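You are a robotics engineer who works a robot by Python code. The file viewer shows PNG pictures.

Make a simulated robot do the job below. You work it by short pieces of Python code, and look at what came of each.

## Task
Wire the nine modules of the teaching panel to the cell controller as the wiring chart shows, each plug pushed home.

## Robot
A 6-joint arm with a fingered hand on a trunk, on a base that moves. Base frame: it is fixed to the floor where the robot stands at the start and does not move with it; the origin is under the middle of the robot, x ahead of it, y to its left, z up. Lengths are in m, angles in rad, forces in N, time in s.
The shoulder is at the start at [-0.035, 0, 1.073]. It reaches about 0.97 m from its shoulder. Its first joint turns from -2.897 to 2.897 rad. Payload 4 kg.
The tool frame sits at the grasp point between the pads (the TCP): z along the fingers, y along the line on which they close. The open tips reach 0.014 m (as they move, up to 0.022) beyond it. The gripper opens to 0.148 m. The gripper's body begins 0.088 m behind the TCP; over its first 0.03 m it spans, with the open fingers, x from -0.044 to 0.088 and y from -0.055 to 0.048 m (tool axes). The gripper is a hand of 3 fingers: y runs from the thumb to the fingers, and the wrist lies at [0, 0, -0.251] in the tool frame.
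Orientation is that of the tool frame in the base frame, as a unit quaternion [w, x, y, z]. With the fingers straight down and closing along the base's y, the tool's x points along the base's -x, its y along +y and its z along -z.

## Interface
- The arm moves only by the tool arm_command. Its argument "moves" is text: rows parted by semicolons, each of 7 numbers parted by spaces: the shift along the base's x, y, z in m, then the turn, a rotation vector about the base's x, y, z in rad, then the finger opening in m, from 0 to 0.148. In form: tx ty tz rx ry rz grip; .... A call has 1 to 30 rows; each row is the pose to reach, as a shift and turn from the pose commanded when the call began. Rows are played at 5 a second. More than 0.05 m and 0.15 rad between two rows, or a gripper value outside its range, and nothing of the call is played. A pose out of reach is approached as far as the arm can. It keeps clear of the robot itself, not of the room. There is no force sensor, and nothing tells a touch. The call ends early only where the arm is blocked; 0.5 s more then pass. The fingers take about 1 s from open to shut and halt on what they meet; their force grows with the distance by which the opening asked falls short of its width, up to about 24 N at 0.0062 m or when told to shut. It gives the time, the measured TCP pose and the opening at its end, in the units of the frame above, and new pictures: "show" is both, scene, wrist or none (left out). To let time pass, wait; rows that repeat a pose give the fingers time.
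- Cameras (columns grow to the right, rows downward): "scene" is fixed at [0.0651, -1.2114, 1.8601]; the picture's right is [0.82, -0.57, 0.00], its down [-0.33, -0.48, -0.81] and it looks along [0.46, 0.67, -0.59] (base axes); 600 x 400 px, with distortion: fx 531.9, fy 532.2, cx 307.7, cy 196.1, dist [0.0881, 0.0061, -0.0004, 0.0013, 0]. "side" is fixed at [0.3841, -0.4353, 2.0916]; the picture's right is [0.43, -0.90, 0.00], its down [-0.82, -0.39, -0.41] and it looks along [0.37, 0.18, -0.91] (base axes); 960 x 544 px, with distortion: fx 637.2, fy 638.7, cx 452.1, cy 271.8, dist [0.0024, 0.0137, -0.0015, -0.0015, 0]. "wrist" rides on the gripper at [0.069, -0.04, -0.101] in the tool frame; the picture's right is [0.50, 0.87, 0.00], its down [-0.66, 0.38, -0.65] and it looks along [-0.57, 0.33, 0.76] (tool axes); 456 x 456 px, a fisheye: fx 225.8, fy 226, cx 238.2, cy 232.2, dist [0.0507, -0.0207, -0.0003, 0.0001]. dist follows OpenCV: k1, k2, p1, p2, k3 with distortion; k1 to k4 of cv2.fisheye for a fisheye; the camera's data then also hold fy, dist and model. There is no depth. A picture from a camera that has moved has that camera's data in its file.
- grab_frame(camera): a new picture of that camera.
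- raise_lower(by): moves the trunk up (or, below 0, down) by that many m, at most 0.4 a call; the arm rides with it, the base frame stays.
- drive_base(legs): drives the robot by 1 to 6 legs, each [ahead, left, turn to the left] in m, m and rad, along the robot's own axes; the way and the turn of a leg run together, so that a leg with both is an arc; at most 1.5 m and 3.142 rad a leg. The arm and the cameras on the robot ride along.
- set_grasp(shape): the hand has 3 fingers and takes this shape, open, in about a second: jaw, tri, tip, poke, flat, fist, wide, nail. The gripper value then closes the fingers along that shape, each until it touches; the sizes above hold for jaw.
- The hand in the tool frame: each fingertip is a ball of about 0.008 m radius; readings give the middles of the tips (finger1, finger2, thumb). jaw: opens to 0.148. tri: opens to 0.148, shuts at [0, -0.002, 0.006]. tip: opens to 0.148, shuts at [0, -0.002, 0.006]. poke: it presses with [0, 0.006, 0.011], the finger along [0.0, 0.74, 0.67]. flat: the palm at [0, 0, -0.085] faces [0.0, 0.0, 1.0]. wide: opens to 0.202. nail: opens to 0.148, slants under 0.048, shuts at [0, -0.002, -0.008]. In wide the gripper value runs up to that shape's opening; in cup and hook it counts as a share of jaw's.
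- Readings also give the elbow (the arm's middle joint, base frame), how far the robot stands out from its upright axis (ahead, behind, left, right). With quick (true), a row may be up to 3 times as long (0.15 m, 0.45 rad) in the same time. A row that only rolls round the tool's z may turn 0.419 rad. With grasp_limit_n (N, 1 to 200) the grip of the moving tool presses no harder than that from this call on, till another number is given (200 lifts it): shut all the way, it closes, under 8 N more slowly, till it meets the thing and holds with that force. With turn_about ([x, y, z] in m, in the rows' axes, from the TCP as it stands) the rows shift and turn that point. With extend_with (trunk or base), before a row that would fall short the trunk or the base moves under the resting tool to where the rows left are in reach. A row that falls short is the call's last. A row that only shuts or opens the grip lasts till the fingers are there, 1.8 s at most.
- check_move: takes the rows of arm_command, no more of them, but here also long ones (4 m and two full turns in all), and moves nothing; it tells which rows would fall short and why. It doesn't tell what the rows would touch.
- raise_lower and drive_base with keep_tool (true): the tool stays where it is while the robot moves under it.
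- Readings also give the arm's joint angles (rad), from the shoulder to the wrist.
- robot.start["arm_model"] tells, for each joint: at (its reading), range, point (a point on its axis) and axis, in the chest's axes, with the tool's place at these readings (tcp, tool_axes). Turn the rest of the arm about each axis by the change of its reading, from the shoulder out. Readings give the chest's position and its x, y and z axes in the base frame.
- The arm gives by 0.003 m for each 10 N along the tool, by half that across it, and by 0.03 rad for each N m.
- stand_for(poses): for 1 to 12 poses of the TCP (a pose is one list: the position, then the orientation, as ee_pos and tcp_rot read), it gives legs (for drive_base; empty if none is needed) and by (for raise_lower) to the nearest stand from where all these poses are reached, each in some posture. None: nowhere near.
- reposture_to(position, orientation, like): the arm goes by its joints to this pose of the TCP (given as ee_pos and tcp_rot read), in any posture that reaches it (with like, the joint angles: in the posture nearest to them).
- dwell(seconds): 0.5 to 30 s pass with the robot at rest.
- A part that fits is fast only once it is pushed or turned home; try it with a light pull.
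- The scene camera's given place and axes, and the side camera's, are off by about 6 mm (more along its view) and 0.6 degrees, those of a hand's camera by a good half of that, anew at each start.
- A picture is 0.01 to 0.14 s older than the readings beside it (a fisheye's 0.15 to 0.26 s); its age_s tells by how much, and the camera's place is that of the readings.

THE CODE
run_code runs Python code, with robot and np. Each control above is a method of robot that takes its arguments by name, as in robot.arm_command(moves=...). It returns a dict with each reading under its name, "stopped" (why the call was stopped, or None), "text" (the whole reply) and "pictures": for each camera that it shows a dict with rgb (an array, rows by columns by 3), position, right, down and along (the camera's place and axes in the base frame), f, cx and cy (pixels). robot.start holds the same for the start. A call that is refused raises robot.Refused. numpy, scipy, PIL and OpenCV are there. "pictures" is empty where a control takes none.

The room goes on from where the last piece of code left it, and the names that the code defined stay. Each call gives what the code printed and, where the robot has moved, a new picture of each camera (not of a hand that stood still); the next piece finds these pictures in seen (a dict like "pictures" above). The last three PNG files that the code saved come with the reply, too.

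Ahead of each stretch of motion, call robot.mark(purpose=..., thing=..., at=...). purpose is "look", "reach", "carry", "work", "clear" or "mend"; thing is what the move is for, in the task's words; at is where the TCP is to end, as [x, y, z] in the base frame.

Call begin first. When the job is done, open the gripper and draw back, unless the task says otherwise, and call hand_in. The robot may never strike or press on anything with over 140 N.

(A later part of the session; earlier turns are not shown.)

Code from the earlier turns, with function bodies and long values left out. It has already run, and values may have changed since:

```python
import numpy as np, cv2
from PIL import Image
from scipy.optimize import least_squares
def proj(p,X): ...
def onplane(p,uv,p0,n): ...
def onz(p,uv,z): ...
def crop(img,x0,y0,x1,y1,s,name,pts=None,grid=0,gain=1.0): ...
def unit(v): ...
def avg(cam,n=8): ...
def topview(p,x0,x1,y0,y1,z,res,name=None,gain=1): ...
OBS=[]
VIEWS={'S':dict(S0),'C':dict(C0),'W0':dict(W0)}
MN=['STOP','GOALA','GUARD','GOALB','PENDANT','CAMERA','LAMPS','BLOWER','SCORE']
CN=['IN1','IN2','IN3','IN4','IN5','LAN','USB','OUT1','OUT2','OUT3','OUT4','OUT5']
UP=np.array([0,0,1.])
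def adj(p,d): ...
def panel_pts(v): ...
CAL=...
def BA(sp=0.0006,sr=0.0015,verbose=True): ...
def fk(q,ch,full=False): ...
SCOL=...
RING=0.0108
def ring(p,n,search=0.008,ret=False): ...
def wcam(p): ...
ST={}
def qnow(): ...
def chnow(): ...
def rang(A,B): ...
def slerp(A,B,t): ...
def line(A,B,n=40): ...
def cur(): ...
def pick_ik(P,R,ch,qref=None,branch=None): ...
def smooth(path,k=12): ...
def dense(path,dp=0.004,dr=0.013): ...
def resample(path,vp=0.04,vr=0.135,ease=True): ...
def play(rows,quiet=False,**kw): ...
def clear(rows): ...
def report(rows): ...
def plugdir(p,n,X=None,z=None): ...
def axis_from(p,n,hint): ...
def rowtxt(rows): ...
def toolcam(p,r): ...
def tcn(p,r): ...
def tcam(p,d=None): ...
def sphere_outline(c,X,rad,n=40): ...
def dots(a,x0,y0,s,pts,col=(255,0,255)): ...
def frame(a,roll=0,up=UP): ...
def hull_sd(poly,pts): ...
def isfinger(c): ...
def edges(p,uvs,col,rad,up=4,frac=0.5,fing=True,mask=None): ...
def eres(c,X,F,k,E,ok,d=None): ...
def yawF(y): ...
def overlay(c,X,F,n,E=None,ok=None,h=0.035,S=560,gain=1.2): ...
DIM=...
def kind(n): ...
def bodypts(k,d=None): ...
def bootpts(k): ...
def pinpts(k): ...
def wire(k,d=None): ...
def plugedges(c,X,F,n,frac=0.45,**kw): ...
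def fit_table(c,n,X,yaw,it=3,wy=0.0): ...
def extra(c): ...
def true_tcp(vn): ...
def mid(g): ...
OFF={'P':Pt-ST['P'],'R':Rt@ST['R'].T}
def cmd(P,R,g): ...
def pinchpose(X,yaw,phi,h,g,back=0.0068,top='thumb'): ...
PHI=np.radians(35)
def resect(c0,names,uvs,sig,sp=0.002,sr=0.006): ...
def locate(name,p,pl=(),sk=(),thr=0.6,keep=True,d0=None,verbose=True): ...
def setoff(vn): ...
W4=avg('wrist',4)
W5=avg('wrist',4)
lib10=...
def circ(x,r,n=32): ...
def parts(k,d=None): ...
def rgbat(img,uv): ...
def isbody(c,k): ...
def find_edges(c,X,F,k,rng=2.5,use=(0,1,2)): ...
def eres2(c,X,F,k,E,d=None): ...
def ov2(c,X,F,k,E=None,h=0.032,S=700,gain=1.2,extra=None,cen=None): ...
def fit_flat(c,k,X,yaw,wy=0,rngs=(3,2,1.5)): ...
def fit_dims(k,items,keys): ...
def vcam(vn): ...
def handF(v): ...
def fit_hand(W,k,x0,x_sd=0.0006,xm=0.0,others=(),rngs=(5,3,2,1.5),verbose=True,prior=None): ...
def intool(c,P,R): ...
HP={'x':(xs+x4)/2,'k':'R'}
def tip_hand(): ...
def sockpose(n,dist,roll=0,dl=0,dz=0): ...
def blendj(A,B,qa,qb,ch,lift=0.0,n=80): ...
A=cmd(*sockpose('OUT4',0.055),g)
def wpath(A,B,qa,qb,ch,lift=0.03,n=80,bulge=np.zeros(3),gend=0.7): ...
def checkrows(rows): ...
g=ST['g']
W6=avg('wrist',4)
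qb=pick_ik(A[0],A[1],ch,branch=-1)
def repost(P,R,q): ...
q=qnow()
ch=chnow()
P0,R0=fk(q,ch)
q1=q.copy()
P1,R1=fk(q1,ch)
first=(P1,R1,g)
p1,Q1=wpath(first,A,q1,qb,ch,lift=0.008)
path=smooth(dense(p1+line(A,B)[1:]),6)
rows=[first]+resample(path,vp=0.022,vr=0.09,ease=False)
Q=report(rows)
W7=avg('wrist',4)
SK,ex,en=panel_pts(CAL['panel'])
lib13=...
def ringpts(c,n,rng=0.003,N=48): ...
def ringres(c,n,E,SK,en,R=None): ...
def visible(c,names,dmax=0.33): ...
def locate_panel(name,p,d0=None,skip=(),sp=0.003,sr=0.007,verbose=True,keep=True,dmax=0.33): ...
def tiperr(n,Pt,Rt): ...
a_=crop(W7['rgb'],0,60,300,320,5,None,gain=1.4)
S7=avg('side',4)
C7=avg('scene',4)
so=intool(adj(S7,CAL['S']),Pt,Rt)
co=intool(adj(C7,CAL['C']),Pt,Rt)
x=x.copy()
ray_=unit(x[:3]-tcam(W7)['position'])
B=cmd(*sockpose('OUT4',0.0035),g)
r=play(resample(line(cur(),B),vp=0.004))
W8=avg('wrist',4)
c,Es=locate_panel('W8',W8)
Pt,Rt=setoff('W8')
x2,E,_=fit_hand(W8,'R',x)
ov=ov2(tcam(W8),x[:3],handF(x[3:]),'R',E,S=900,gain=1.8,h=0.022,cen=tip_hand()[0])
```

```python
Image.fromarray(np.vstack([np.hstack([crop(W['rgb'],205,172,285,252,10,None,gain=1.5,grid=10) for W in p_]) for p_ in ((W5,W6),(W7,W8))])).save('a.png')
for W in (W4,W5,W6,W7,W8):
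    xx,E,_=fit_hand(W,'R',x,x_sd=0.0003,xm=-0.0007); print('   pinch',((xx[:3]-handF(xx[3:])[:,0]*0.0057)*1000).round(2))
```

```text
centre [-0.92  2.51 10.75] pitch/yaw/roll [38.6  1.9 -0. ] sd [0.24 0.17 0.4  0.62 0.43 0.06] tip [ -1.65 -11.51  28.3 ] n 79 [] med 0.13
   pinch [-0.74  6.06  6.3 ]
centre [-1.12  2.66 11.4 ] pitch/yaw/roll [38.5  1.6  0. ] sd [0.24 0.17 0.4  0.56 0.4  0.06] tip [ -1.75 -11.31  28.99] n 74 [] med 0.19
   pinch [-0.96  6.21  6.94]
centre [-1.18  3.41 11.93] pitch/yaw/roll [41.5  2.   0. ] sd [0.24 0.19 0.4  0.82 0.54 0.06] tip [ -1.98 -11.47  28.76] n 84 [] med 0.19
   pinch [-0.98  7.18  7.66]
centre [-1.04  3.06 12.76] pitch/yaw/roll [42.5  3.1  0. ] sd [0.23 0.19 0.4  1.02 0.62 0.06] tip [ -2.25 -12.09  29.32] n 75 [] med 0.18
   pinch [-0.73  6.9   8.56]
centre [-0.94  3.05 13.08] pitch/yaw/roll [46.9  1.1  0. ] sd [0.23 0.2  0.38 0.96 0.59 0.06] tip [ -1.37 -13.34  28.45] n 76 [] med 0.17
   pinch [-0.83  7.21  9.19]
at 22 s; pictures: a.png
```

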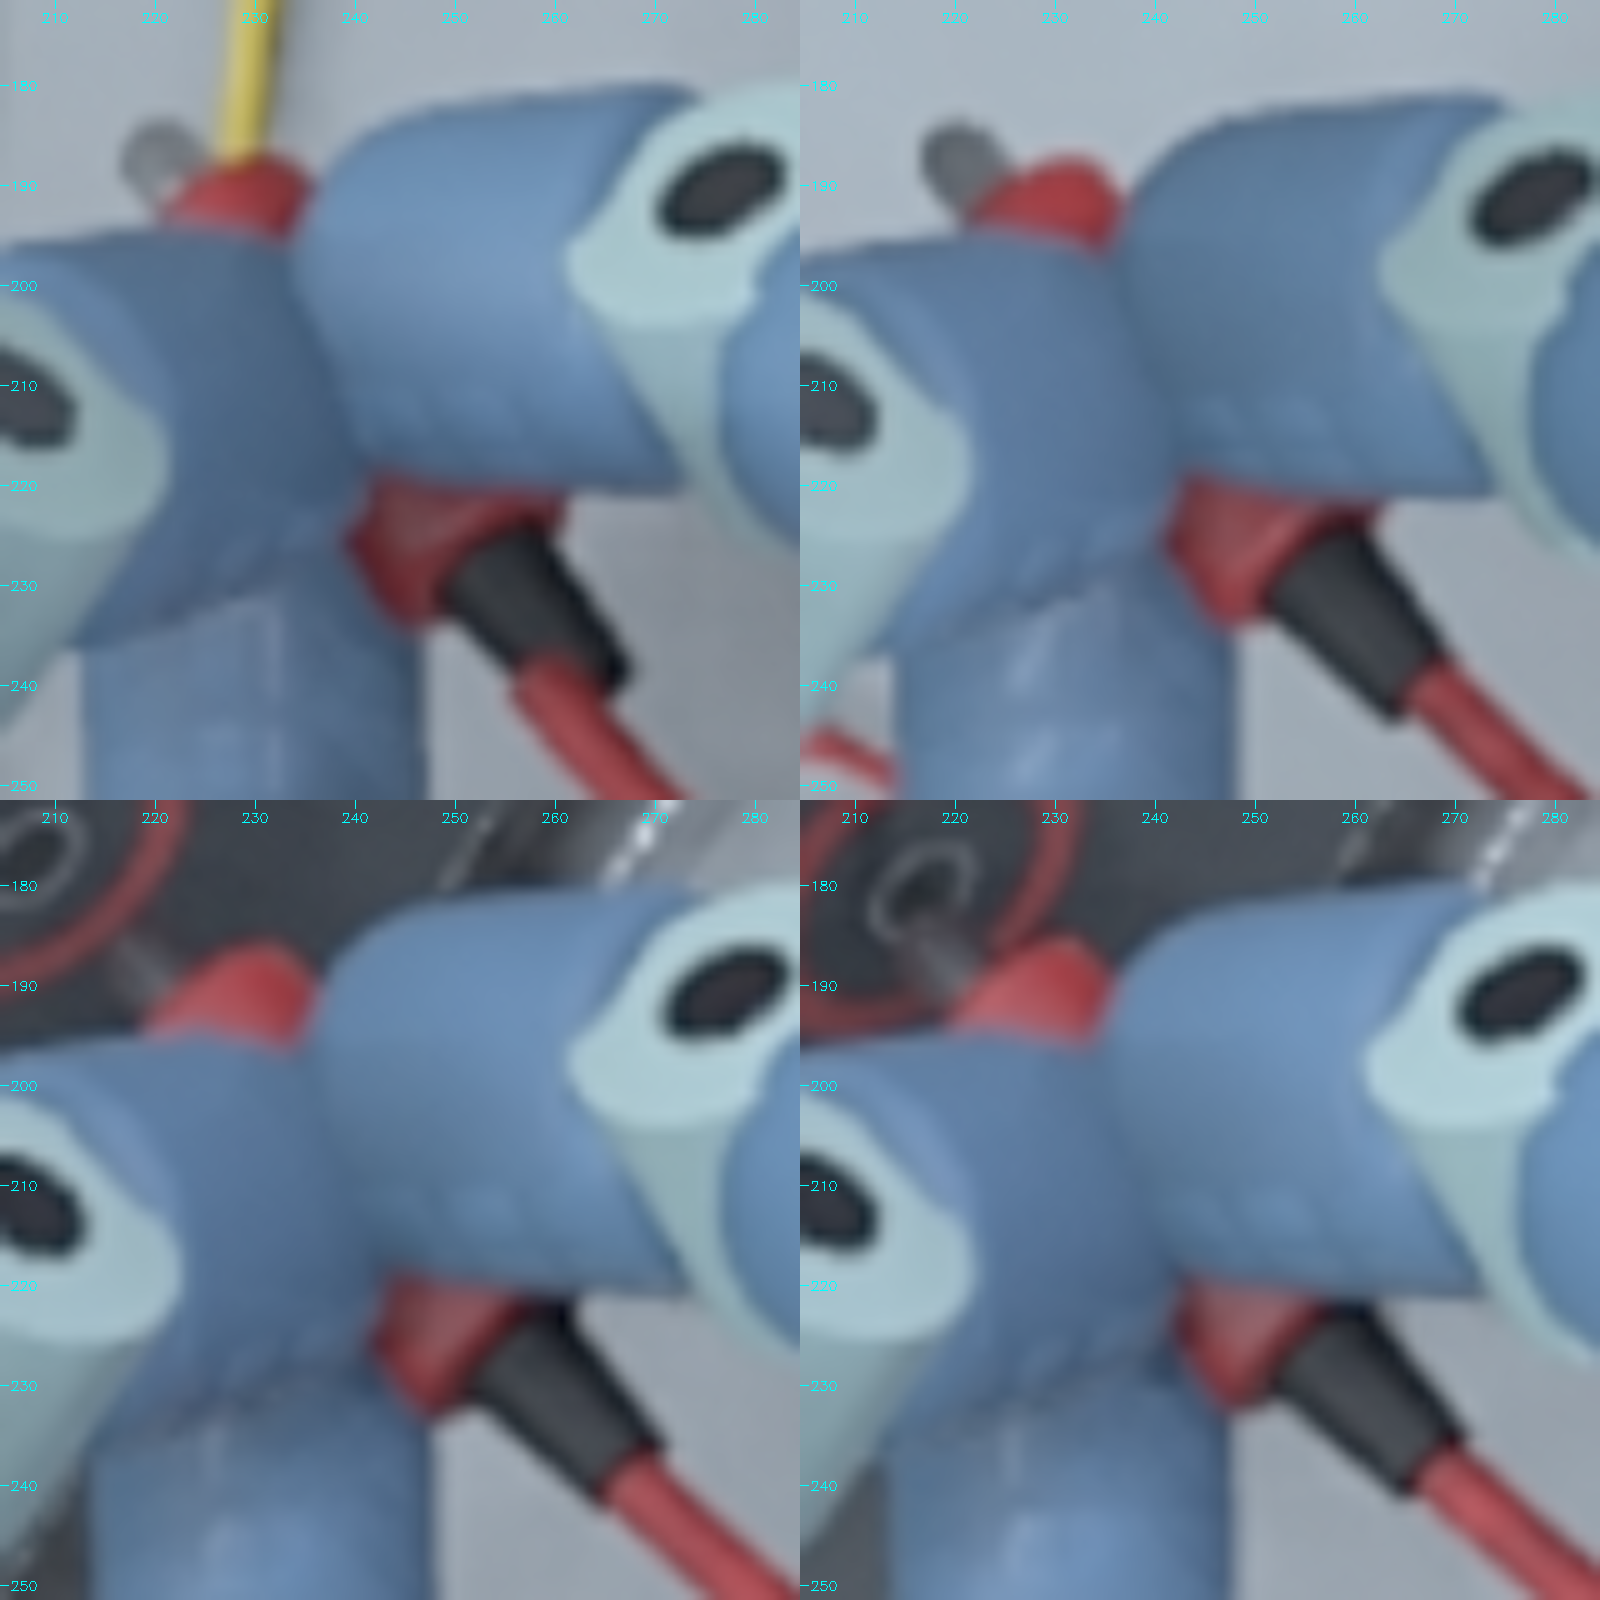

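```python
src=lib10[lib10.index('def find_edges'):lib10.index('def eres2')].replace("elif j==2: good=ci.max()<75 and not isbody(ci,k) and co.max()>ci.max()+15","elif j==2: good=ci.max()<85 and not isbody(ci,k) and co.max()>ci.max()+15 and not (isbody(co,k) and hull_sd(Ps[0],Q[i:i+1])[0]>-1)")
exec(src); open('lib14.py','w').write(src)
lib15='''
def fit_hand(W,k,x0,piv=None,psd=0.0005,x_sd=0.0005,xm=-0.0005,rngs=(4,2.5,1.5,1.2),verbose=True,back=0.0057,ysd=0.06,use=(0,1,2),tipuv=None):
    c=tcam(W); x=np.array(x0,float); x0=x.copy()
    for rng in rngs:
        E=find_edges(c,x[:3],handF(x[3:]),k,rng,use=use)
        def f(v):
            F=handF(v[3:]); q=eres2(c,v[:3],F,k,E)/0.5; r=[np.sign(q)*np.sqrt(np.log1p(q*q))*0.7]; pv=v[:3]-F[:,0]*back
            r.append([(pv[0]-xm)/x_sd,v[4]/ysd,(v[5]-x0[5])/(0.001 if k in 'RY' else 0.06),(v[3]-x0[3])/0.3])
            if piv is not None: r.append((pv-piv)/psd)
            if tipuv is not None: r.append((proj(c,v[:3]+F[:,0]*(DIM[k]['L']/2+DIM[k]['pl']))[0]-tipuv)/0.4)
            return np.concatenate(r)
        s=least_squares(f,x,x_scale=[1e-3]*3+[.03]*3); x=s.x
    C=np.linalg.inv(s.jac.T@s.jac); F=handF(x[3:]); tip=x[:3]+F[:,0]*(DIM[k]['L']/2+DIM[k]['pl'])
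    if verbose: print('centre',np.round(x[:3]*1000,1),'pitch/yaw/roll',np.round(np.degrees(x[3:]),1),'sd',np.round(np.sqrt(np.diag(C))*[1e3,1e3,1e3,57,57,57],1),'pinch',np.round((x[:3]-F[:,0]*back)*1000,1),'tip',np.round(tip*1000,1),'n',[int((E[:,2]==j).sum()) for j in range(3)],'med',np.median(np.abs(eres2(c,x[:3],F,k,E))).round(2))
    return x,E,None
'''
open('lib15.py','w').write(lib15); exec(lib15)
for W in (W4,W5,W6,W7,W8): xx,E,_=fit_hand(W,'R',x)
piv=np.array([-0.0006,0.0061,0.0064])
for W in (W4,W5,W6,W7,W8): xx,E,_=fit_hand(W,'R',x,piv=piv,psd=0.0003)
HP['x']=xx; tiperr('OUT4',Pt,Rt)
t_,F_=tip_hand()
Image.fromarray(ov2(tcam(W8),xx[:3],F_,'R',E,S=1000,gain=1.8,h=0.028,extra=t_)).save('a.png')
```

```text
centre [-0.8  2.4 10.6] pitch/yaw/roll [38.4  1.9  0. ] sd [0.4 0.3 0.6 0.9 0.6 0.1] pinch [-0.6  6.   6.1] tip [ -1.6 -11.5  28.2] n [16, 19, 39] med 0.13
centre [-1.1  2.6 11.4] pitch/yaw/roll [38.4  1.6  0. ] sd [0.4 0.3 0.6 0.9 0.6 0.1] pinch [-0.9  6.2  6.9] tip [ -1.7 -11.3  29. ] n [15, 19, 35] med 0.18
centre [-1.1  3.4 11.8] pitch/yaw/roll [42.   1.7  0. ] sd [0.4 0.3 0.6 1.1 0.7 0.1] pinch [-0.9  7.3  7.5] tip [ -1.8 -11.6  28.5] n [22, 20, 38] med 0.19
centre [-0.8  3.2 12.3] pitch/yaw/roll [44.2  1.9  0. ] sd [0.4 0.3 0.6 1.6 1.  0.1] pinch [-0.6  7.1  8.2] tip [ -1.6 -12.5  28.4] n [22, 6, 40] med 0.22
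centre [-0.8  3.  12.7] pitch/yaw/roll [46.9  1.2  0. ] sd [0.4 0.3 0.6 1.3 0.8 0.1] pinch [-0.7  7.2  8.8] tip [ -1.2 -13.4  28.1] n [21, 11, 42] med 0.16
centre [-0.9  2.5 10.8] pitch/yaw/roll [38.4  2.   0. ] sd [0.1 0.1 0.2 0.7 0.5 0.1] pinch [-0.7  6.   6.3] tip [ -1.7 -11.4  28.4] n [17, 19, 40] med 0.13
centre [-0.9  2.5 10.9] pitch/yaw/roll [38.2  1.8  0. ] sd [0.1 0.1 0.2 0.7 0.5 0.1] pinch [-0.7  6.   6.5] tip [ -1.6 -11.4  28.6] n [17, 19, 39] med 0.2
centre [-0.6  2.8 11. ] pitch/yaw/roll [39.5  3.3  0. ] sd [0.1 0.2 0.2 1.  0.6 0.1] pinch [-0.3  6.4  6.6] tip [ -1.9 -11.5  28.3] n [22, 19, 33] med 0.2
centre [-0.2  2.6 11. ] pitch/yaw/roll [43.4  2.8  0. ] sd [0.2 0.2 0.3 1.6 0.9 0.1] pinch [0.1 6.5 6.9] tip [ -1.3 -12.8  27.3] n [20, 7, 36] med 0.22
centre [-0.   2.3 11.1] pitch/yaw/roll [45.4  2.7  0. ] sd [0.2 0.2 0.2 1.1 0.7 0.1] pinch [0.2 6.4 7.1] tip [ -1.1 -13.7  26.9] n [19, 10, 41] med 0.27
tip: gap 4.22 right -0.29 up 3.54 mm | axis right 1.0 up 4.6 roll -0.0 deg
at 22 s; pictures: a.png
```

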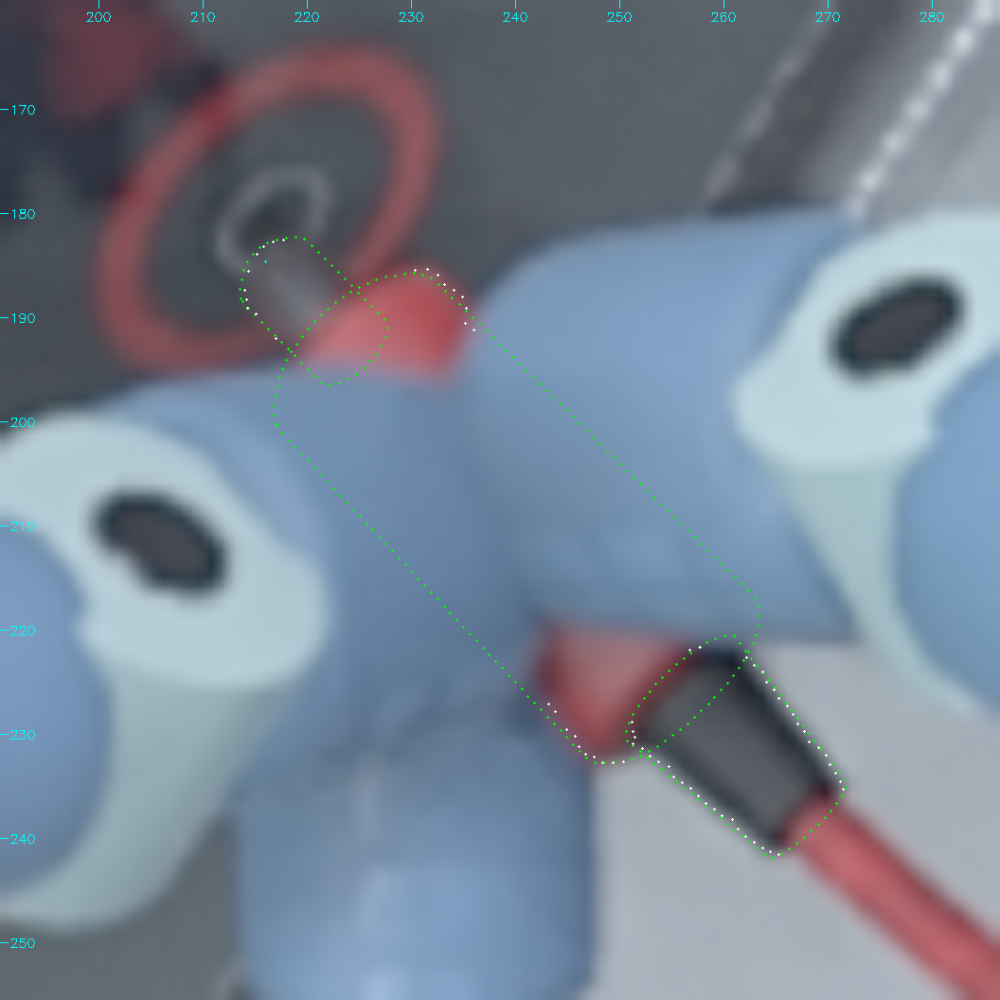

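```python
def fh(W,**kw):
    x,E,_=fit_hand(W,HP['k'],HP['x'],**kw); HP['x']=x; HP['E']=E; return x
def shift(fwd,right,up):
    SK,ex,en=panel_pts(CAL['panel']); return (ST['P']+en*fwd+ex*right+UP*up,ST['R'].copy(),ST['g'])
def dq(B):
    ch=chnow(); qa=pick_ik(ST['P'],ST['R'],ch,qnow()); return ((pick_ik(B[0],B[1],ch,qa)-qa)*1000).round(1)
fh(W8,piv=piv,psd=0.0007); e=tiperr('OUT4',Pt,Rt)
B=shift(e[0]-0.0012,-e[1],-e[2]-0.0003); print(dq(B))
r=play([B]); print(r['fingertips'])
W9=avg('wrist',3)
c,Es=locate_panel('W9',W9,verbose=False); Pt,Rt=setoff('W9')
xx=fh(W9,piv=piv,psd=0.0007); tiperr('OUT4',Pt,Rt); t_,F_=tip_hand()
Image.fromarray(np.hstack([ov2(tcam(W9),xx[:3],F_,'R',HP['E'],S=800,gain=1.8,h=0.028,extra=t_),crop(W9['rgb'],198,163,248,213,16,None,gain=1.9,grid=10)])).save('a.png')
```

```text
centre [-0.2  2.5 11.7] pitch/yaw/roll [45.7  2.1  0. ] sd [0.2 0.2 0.4 1.1 0.7 0.1] pinch [0.  6.6 7.7] tip [ -1.  -13.5  27.4] n [19, 9, 44] med 0.21
tip: gap 3.94 right -0.16 up 3.09 mm | axis right 1.7 up 4.8 roll -0.0 deg
[ 2.8 11.   0.  -9.8 -6.2  1.1  4.6]
t 22.9 pos [0.9476, -0.2996, 0.9014] err mm [2.3 2.  2.2] mrad [ 3.  -5.6 -0.2] gap 0.0132 q [-0.473, 0.576, 0.0, 1.806, 1.052, -0.431, 2.363] chest z 1.0772
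[[0.0095, 0.001, 0.0032], [-0.0094, 0.0012, 0.0031], [0.0004, -0.0034, -0.0003]]
true-cmd mm [ 0.8 -0.4  1.7] mrad [ 5.1 -4.7 -0.7]
centre [ 0.4  2.1 11.8] pitch/yaw/roll [51.8  0.5  0. ] sd [0.2 0.2 0.4 1.3 0.8 0.1] pinch [0.4 6.6 8.3] tip [  0.2 -15.5  25.7] n [16, 21, 39] med 0.18
tip: gap 1.56 right 1.78 up 2.91 mm | axis right 3.2 up 10.9 roll -0.5 deg
at 23 s; pictures: scene, wrist, side, a.png
```

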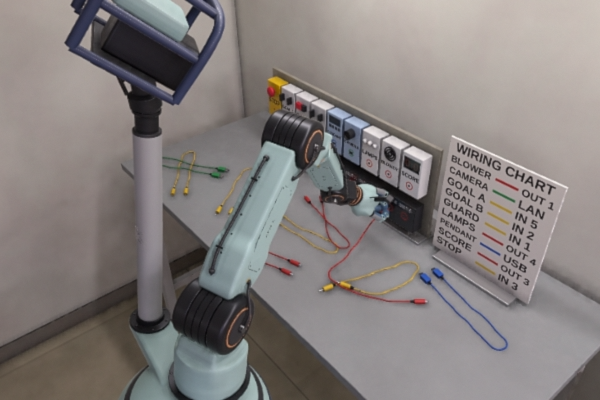

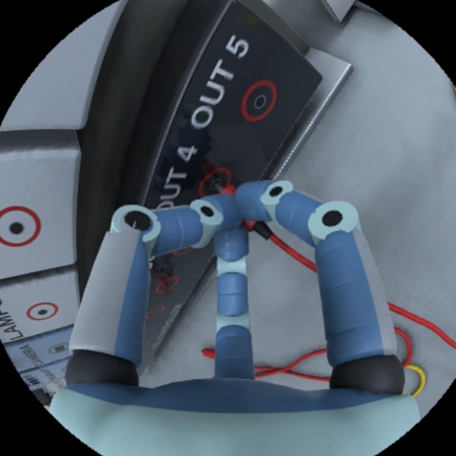

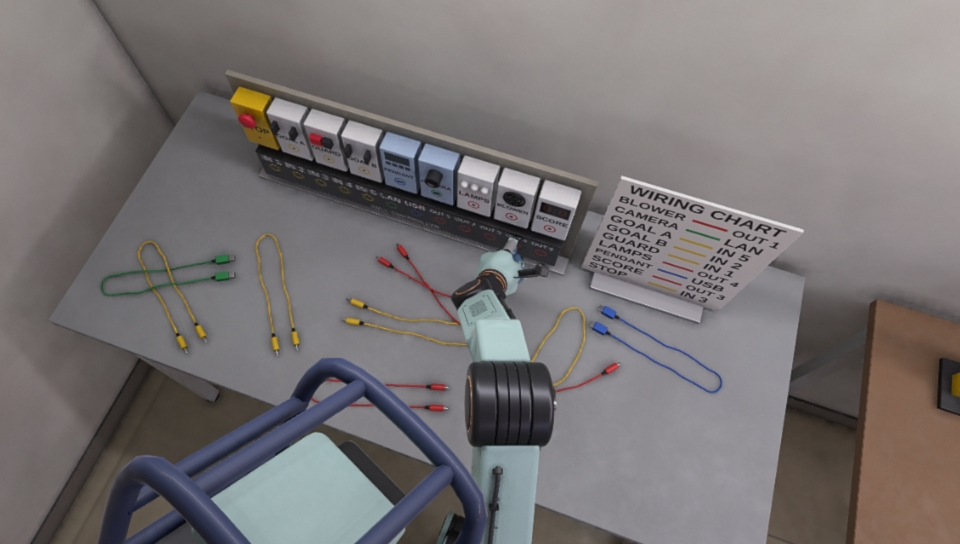

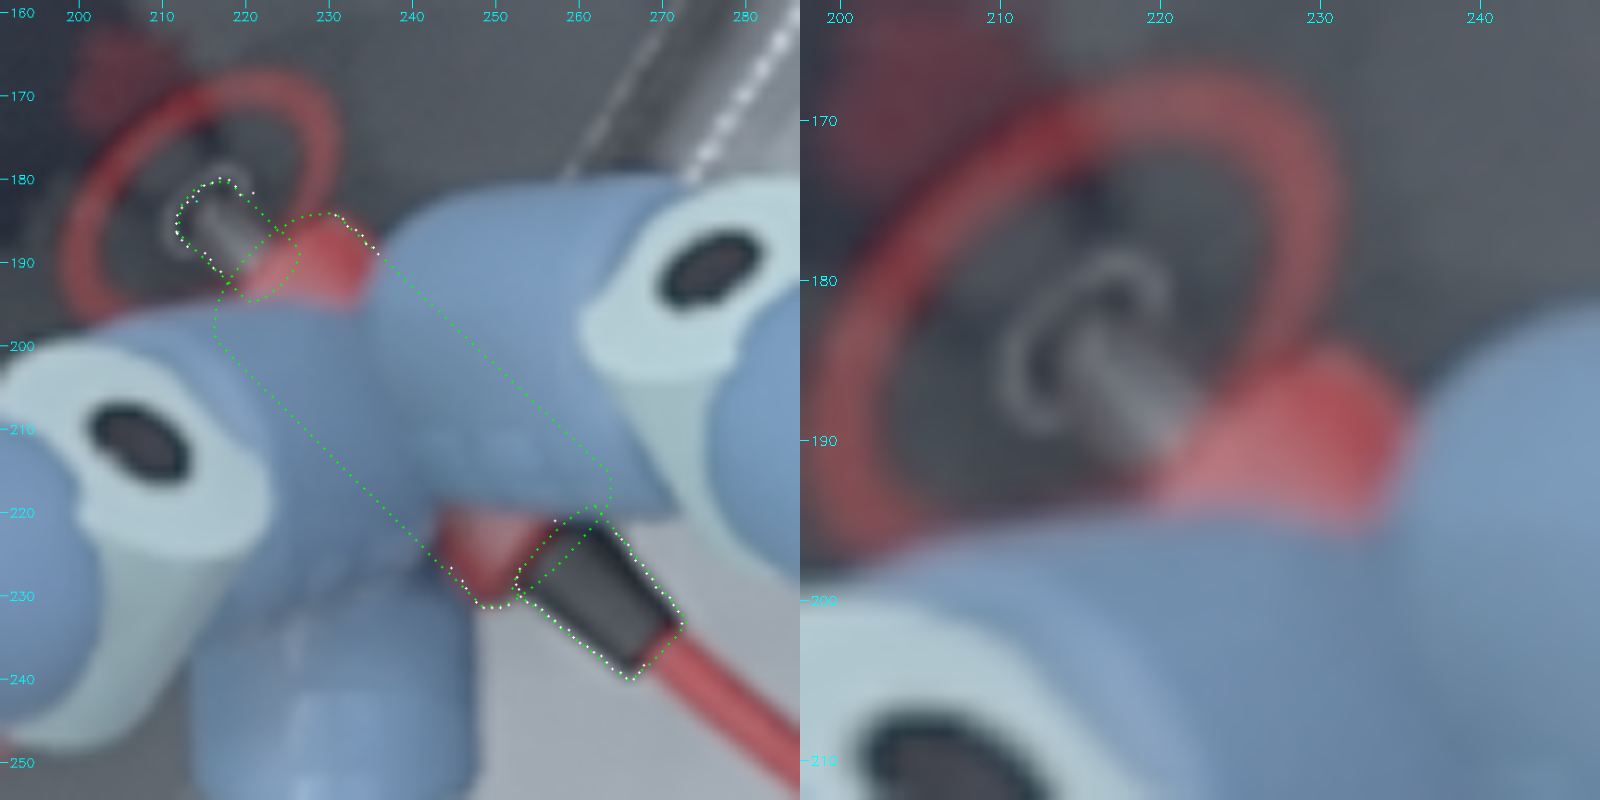

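```python
for psd in (0.0007,0.003):
    xx=fh(W9,piv=piv,psd=psd,use=(0,2)); tiperr('OUT4',Pt,Rt)
t_,F_=tip_hand()
SK,ex,en=panel_pts(CAL['panel'])
cw=vcam('W9'); X=Pt+Rt@xx[:3]; Fw=Rt@F_
M=np.eye(3)-2*np.outer(en,en); Xm=SK['OUT4']+M@(X-SK['OUT4'])
pts=np.vstack([Xm+p@(M@Fw).T for p in parts('R')[:2]])
a1=ov2(cw,X,Fw,'R',HP['E'],S=800,gain=1.9,h=0.028,extra=pts,cen=SK['OUT4'])
C9=avg('scene',4); co=intool(adj(C9,CAL['C']),Pt,Rt)
Image.fromarray(np.hstack([a1,ov2(co,xx[:3],F_,'R',S=800,h=0.045,gain=1.5)])).save('a.png')
```

```text
centre [ 0.4  2.1 11.8] pitch/yaw/roll [52.2  0.4  0. ] sd [0.3 0.4 0.5 2.7 1.5 0.1] pinch [0.4 6.6 8.3] tip [  0.2 -15.7  25.6] n [19, 0, 40] med 0.22
tip: gap 1.57 right 1.84 up 3.15 mm | axis right 3.4 up 11.3 roll -0.5 deg
centre [-0.4  3.1 13.4] pitch/yaw/roll [50.9  0.5  0. ] sd [0.4 0.4 0.6 2.8 1.5 0.1] pinch [-0.4  7.5  9.8] tip [ -0.6 -14.4  27.5] n [21, 0, 37] med 0.15
tip: gap 0.89 right 1.01 up 0.88 mm | axis right 3.3 up 10.0 roll -0.4 deg
at 24 s; pictures: a.png
```

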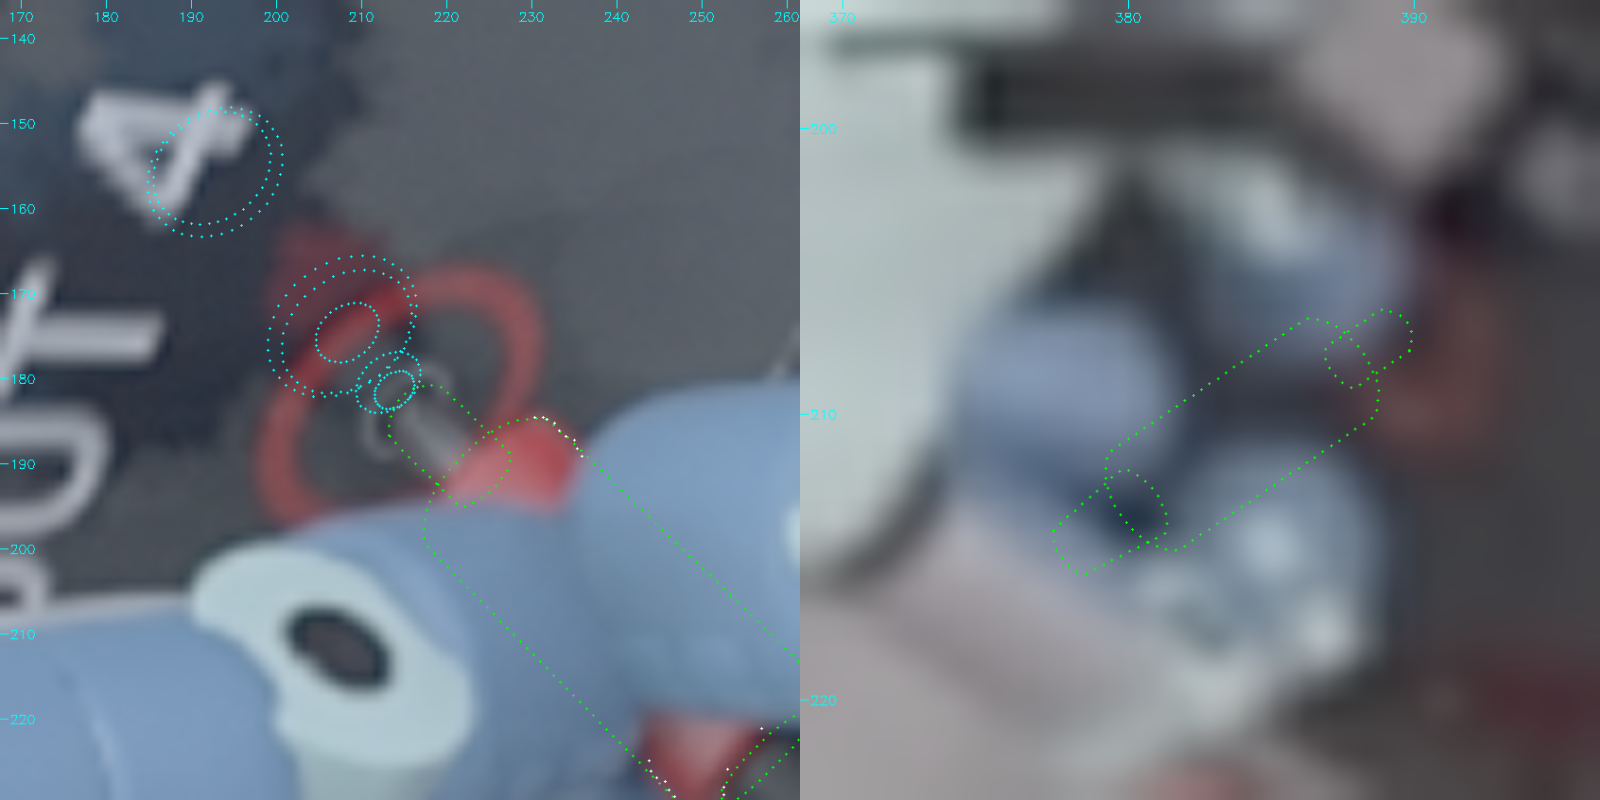

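```python
W10=avg('wrist',2); S10=avg('side',3); C10=avg('scene',3)
crop(W10['rgb'],0,0,456,456,2,'a.png',gain=1.2); crop(C10['rgb'],260,150,520,370,5,'b.png',gain=1.2); crop(S10['rgb'],330,200,740,500,3,'c.png',gain=1.2);
```

```text
at 24 s; pictures: a.png, b.png, c.png
```

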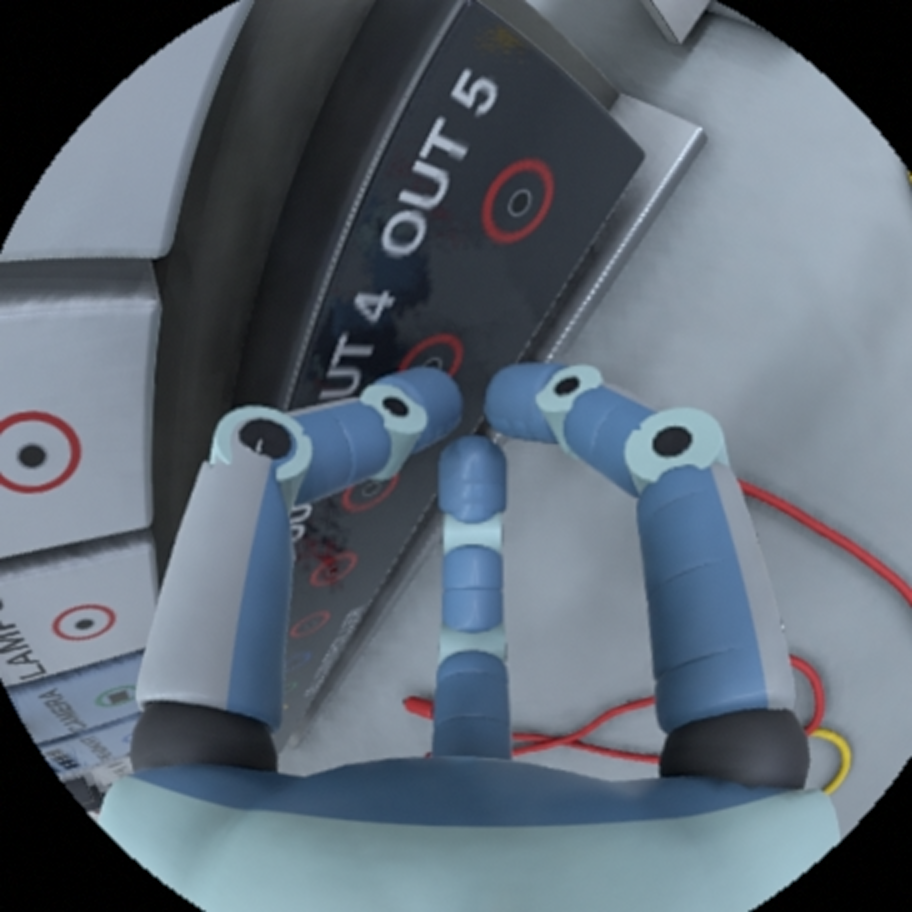

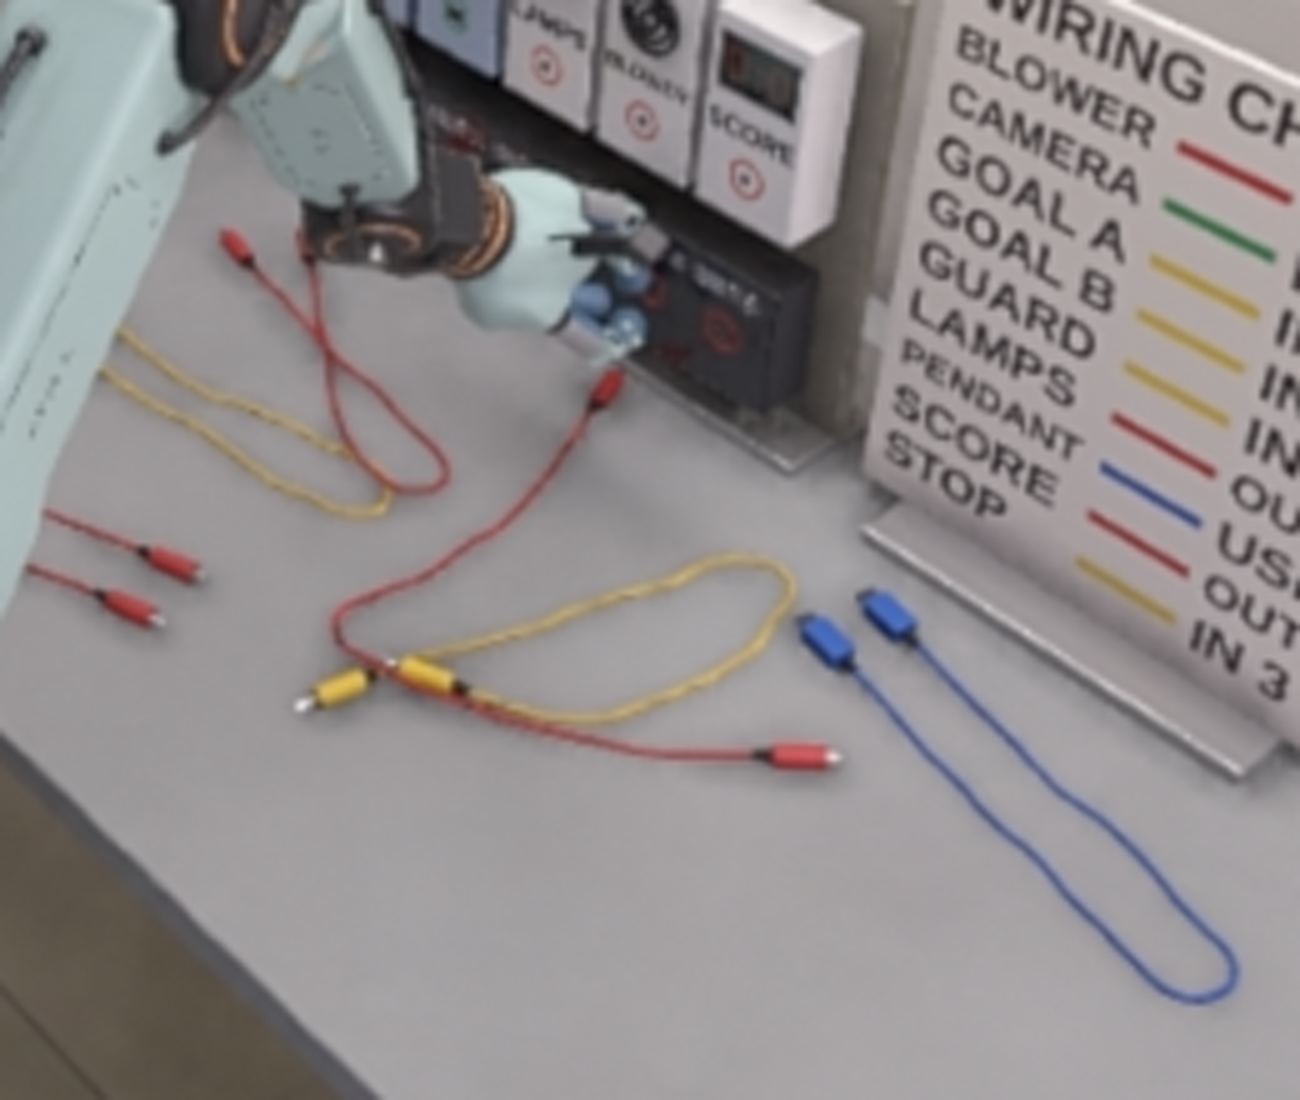

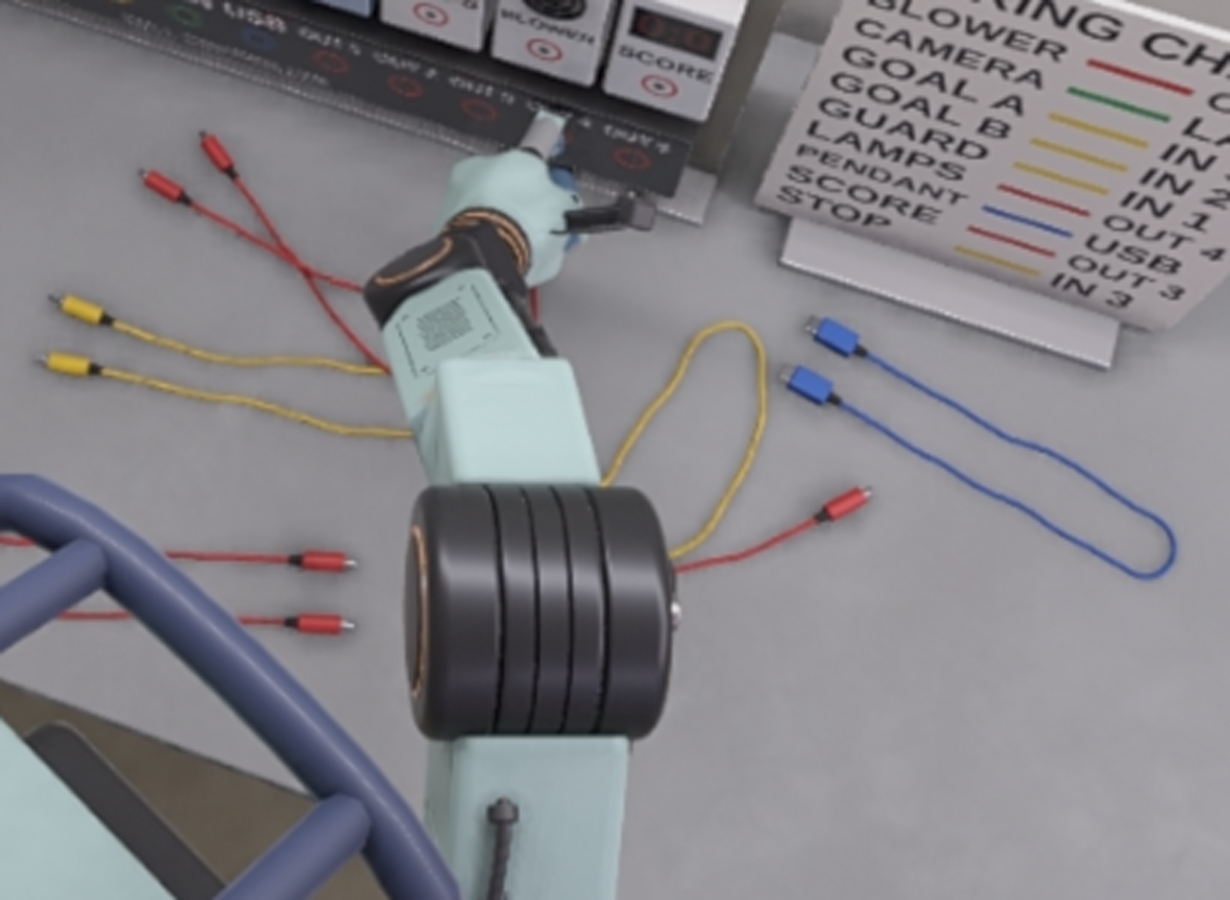

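```python
dd=BA(sp=0.0015,sr=0.005)
ZT=CAL['zp']-0.0062
Cx=adj(C10,CAL['C']); Sx=adj(S10,CAL['S'])
def cb(x,y): return np.array([260+(x+.5)/5-.5,150+(y+.5)/5-.5])
Xc=onz(Cx,[cb(608,388),cb(596,405),cb(585,425)],CAL['zp']); print(Xc)
X,yaw,E,e=fit_flat(Cx,'R',Xc[0],np.radians(20),wy=2); print(X,np.degrees(yaw),e)
SK,ex,en=panel_pts(CAL['panel']); print('from face',(SK['OUT4']-X)@en,(X-SK['OUT4'])@ex)
cw=vcam('W9'); cw=dict(cw); cw['rgb']=W10['rgb']
print('foot edge',[(SK['OUT4']-p)@en for p in onz(cw,[(350,66),(300,138),(280,170)],ZT+0.003)])
Image.fromarray(np.hstack([ov2(Cx,X,yawF(yaw),'R',E,h=0.05,S=700),cv2.resize(topview(Cx,0.85,1.0,-0.38,-0.23,CAL['zp'],0.0003),(700,700))])).save('a.png')
```

```text
S [ 0.0022  0.     -0.004  -0.0062 -0.0021 -0.0036] sd [0.0023 0.0027 0.0023 0.0021 0.0017 0.0017]
C [-0.0002 -0.0009 -0.0029 -0.0016 -0.0069  0.0024] sd [0.0026 0.0023 0.0028 0.0014 0.0017 0.0016]
W [ 0.0013  0.001   0.0084 -0.0005 -0.0002 -0.0008] sd [0.0003 0.0006 0.0013 0.0019 0.0018 0.0019]
panel [ 0.9215  0.2569  0.0997  0.8943  1.0037  0.0558  0.0777 -0.004   0.    ] sd [0.0015 0.0014 0.002  0.0012 0.0012 0.0001 0.0001 0.0005 0.0003]
zp 0.8271397909364089 0.0011256463431376412
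S 39 rms 0.10 max 0.34 
C 39 rms 0.15 max 0.44 
W0 28 rms 0.16 max 0.57 [ 0.0004  0.0002 -0.0006 -0.0001 -0.002   0.0008]
W1 21 rms 0.10 max 0.23 [ 0.0002  0.0001  0.0006  0.0006 -0.0006 -0.0015]
W2 9 rms 0.08 max 0.16 [-0.0016 -0.002  -0.0004 -0.0016  0.0029 -0.0156]
W3 9 rms 0.16 max 0.42 [-0.0005  0.002  -0.0002  0.0019 -0.0017  0.002 ]
W4 8 rms 0.11 max 0.23 [-0.0002 -0.0001  0.001   0.0031 -0.0002  0.0005]
W5 8 rms 0.09 max 0.27 [ 0.001  -0.0008  0.0018  0.0026 -0.      0.0036]
W7 4 rms 0.03 max 0.05 [ 0.0002 -0.0004 -0.0007 -0.0011  0.0001  0.001 ]
W8 4 rms 0.03 max 0.05 [ 0.0004 -0.0007 -0.0004 -0.0003  0.0014  0.0016]
W9 4 rms 0.02 max 0.04 [ 0.0009 -0.0002 -0.0005 -0.0006  0.0001 -0.0005]
[[ 0.9518 -0.2981  0.8271]
 [ 0.9353 -0.3063  0.8271]
 [ 0.9177 -0.3168  0.8271]]
[ 0.9483 -0.2993  0.8271] 25.019161242436546 0.10061645243359862
from face 0.02863170805974571 -0.002170237112993098
foot edge [np.float64(-0.0028768175775068998), np.float64(-0.004913893029822633), np.float64(-0.0041554727602594425)]
at 24 s; pictures: a.png
```

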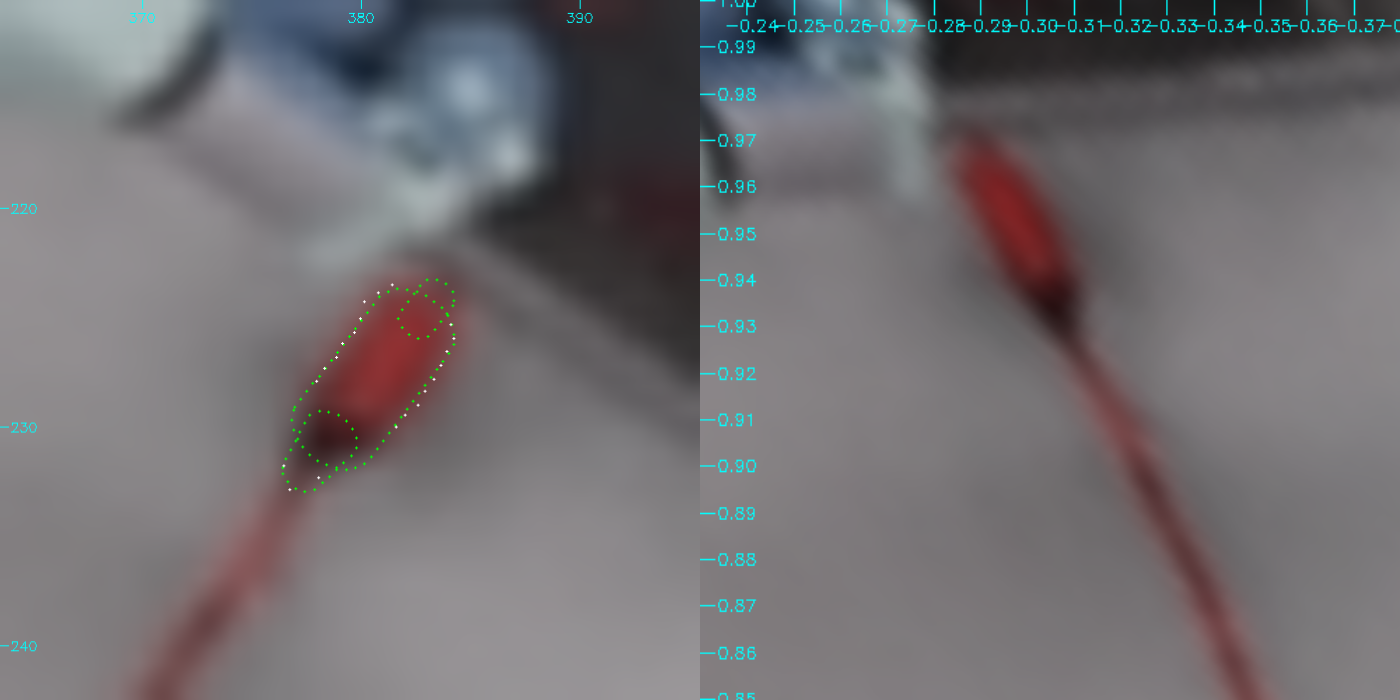

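```python
CAL['R3b']=np.array([0.951,-0.298,CAL['zp']]); OBS[:]=[(o[0],'R3b0',*o[2:]) if o[1]=='R3b' else o for o in OBS]; CAL['R3b0']=np.array([0.7771,-0.5461,CAL['zp']])
ch=chnow(); OFF['P']=np.array([0.001,0,0.001]); OFF['R']=np.eye(3)
for hd in (14,16,18,20):
    B=pinchpose(CAL['R3b'],np.radians(hd),PHI,0.007,0.017); print(hd,pick_ik(B[0],B[1],ch,branch=-1))
yaw=np.radians(16)
A=pinchpose(CAL['R3b'],yaw,PHI,0.028,0.030,back=0.022)
M=(ST['P']-en*0.02-UP*0.012,slerp(ST['R'],A[1],0.3),0.022)
rows=resample(smooth(dense(line(cur(),M)+line(M,A)[1:],dp=0.002),20),vp=0.014,vr=0.06); Q=report(rows); print(clear(rows)); print(checkrows(rows))
```

```text
14 [-0.3937  0.7098  0.      1.8831  0.2732 -0.5878  2.9386]
16 [-0.3786  0.7076  0.      1.8865  0.1973 -0.5819  2.9755]
18 [-0.3633  0.706   0.      1.8886  0.1205 -0.5768  3.0131]
20 [-0.348   0.7048  0.      1.8892  0.043  -0.5725  3.0515]
rows 7 clear table/panel/chart/wall [0.017 0.011 0.123 0.903]
 margin 0.04 max dq [0.02 0.02 0.   0.05 0.19 0.03 0.14] end q [-0.38  0.64  0.    1.95  0.21 -0.57  2.97]
[[0.056  0.0108 0.1263 0.9034]
 [0.0498 0.0179 0.132  0.9099]
 [0.0412 0.0221 0.1343 0.9198]
 [0.0332 0.0212 0.1312 0.9298]
 [0.0252 0.0194 0.1271 0.939 ]
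 [0.0199 0.0183 0.1243 0.9402]
 [0.0173 0.0178 0.1229 0.9408]]
every row is in reach
at 24 s; pictures: scene, wrist, side
```

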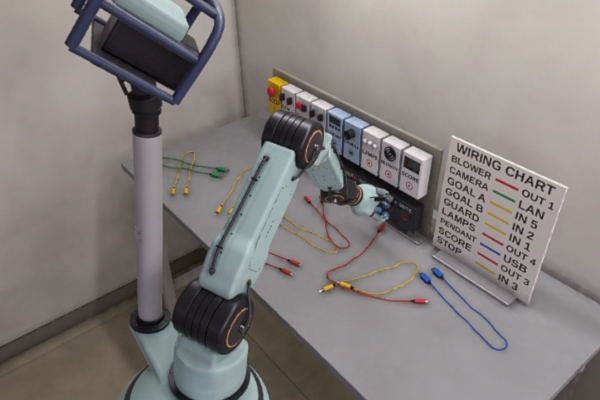

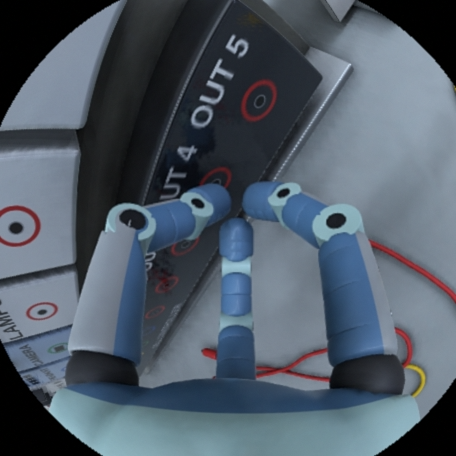

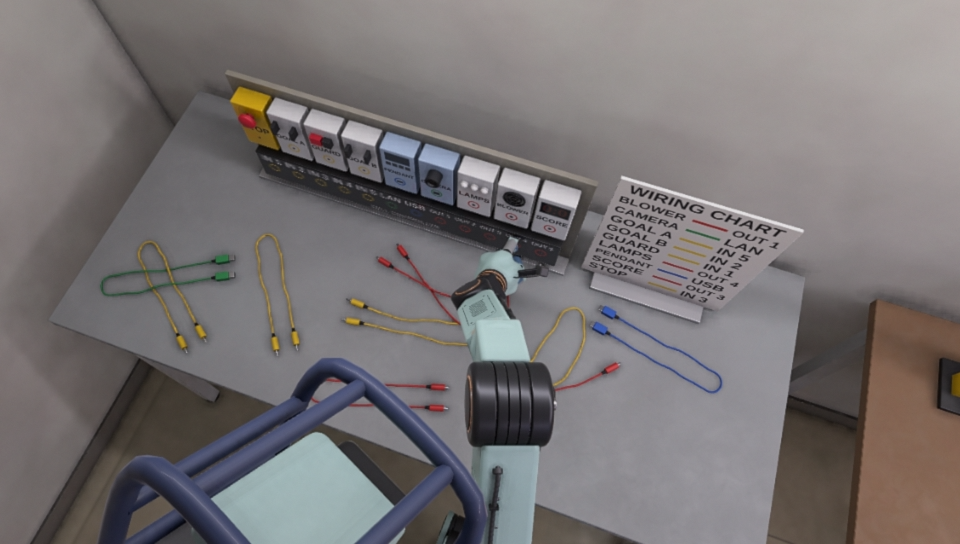

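```python
yaw=np.radians(15)
A=pinchpose(CAL['R3b'],yaw,PHI,0.026,0.030,back=0.020)
M=(ST['P']-en*0.02-UP*0.012,slerp(ST['R'],A[1],0.3),0.022)
rows=resample(smooth(dense(line(cur(),M)+line(M,A)[1:],dp=0.002),20),vp=0.014,vr=0.06)
robot.mark(purpose='mend',thing='fallen red plug',at=list(map(float,A[0])))
r=play(rows); print(r['fingertips'])
W11=avg('wrist',3)
c,Es=locate_panel('W11',W11); Pt,Rt=setoff('W11')
X,y2,E,e=fit_flat(c,'R',CAL['R3b'],np.radians(27),rngs=(6,4,2,1.5)); print(X,np.degrees(y2),e,len(E))
Image.fromarray(ov2(c,X,yawF(y2),'R',E,S=800,gain=1.5,h=0.04)).save('a.png')
```

```text
t 25.7 pos [0.934, -0.3011, 0.8611] err mm [1.7 1.6 2.3] mrad [ 1.2 -1.6 -8.8] gap 0.0273 q [-0.394, 0.642, 0.0, 1.937, 0.262, -0.576, 2.943] chest z 1.0772
[[0.0204, 0.0112, 0.0058], [-0.0187, 0.0108, 0.007], [-0.0009, -0.0228, 0.005]]
W11 sd [0.4 0.5 0.3 4.8 2.9 3.3] {'OUT4': (48, 0.02, -0.01, 10.78), 'OUT5': (48, -0.01, -0.0, 10.82)}
true-cmd mm [0.4 1.  2.7] mrad [ 5.5 -1.8 -1.1]
[ 0.9507 -0.2984  0.8271] 26.350274396870173 0.09268220835120466 86
at 26 s; pictures: scene, wrist, side, a.png
```

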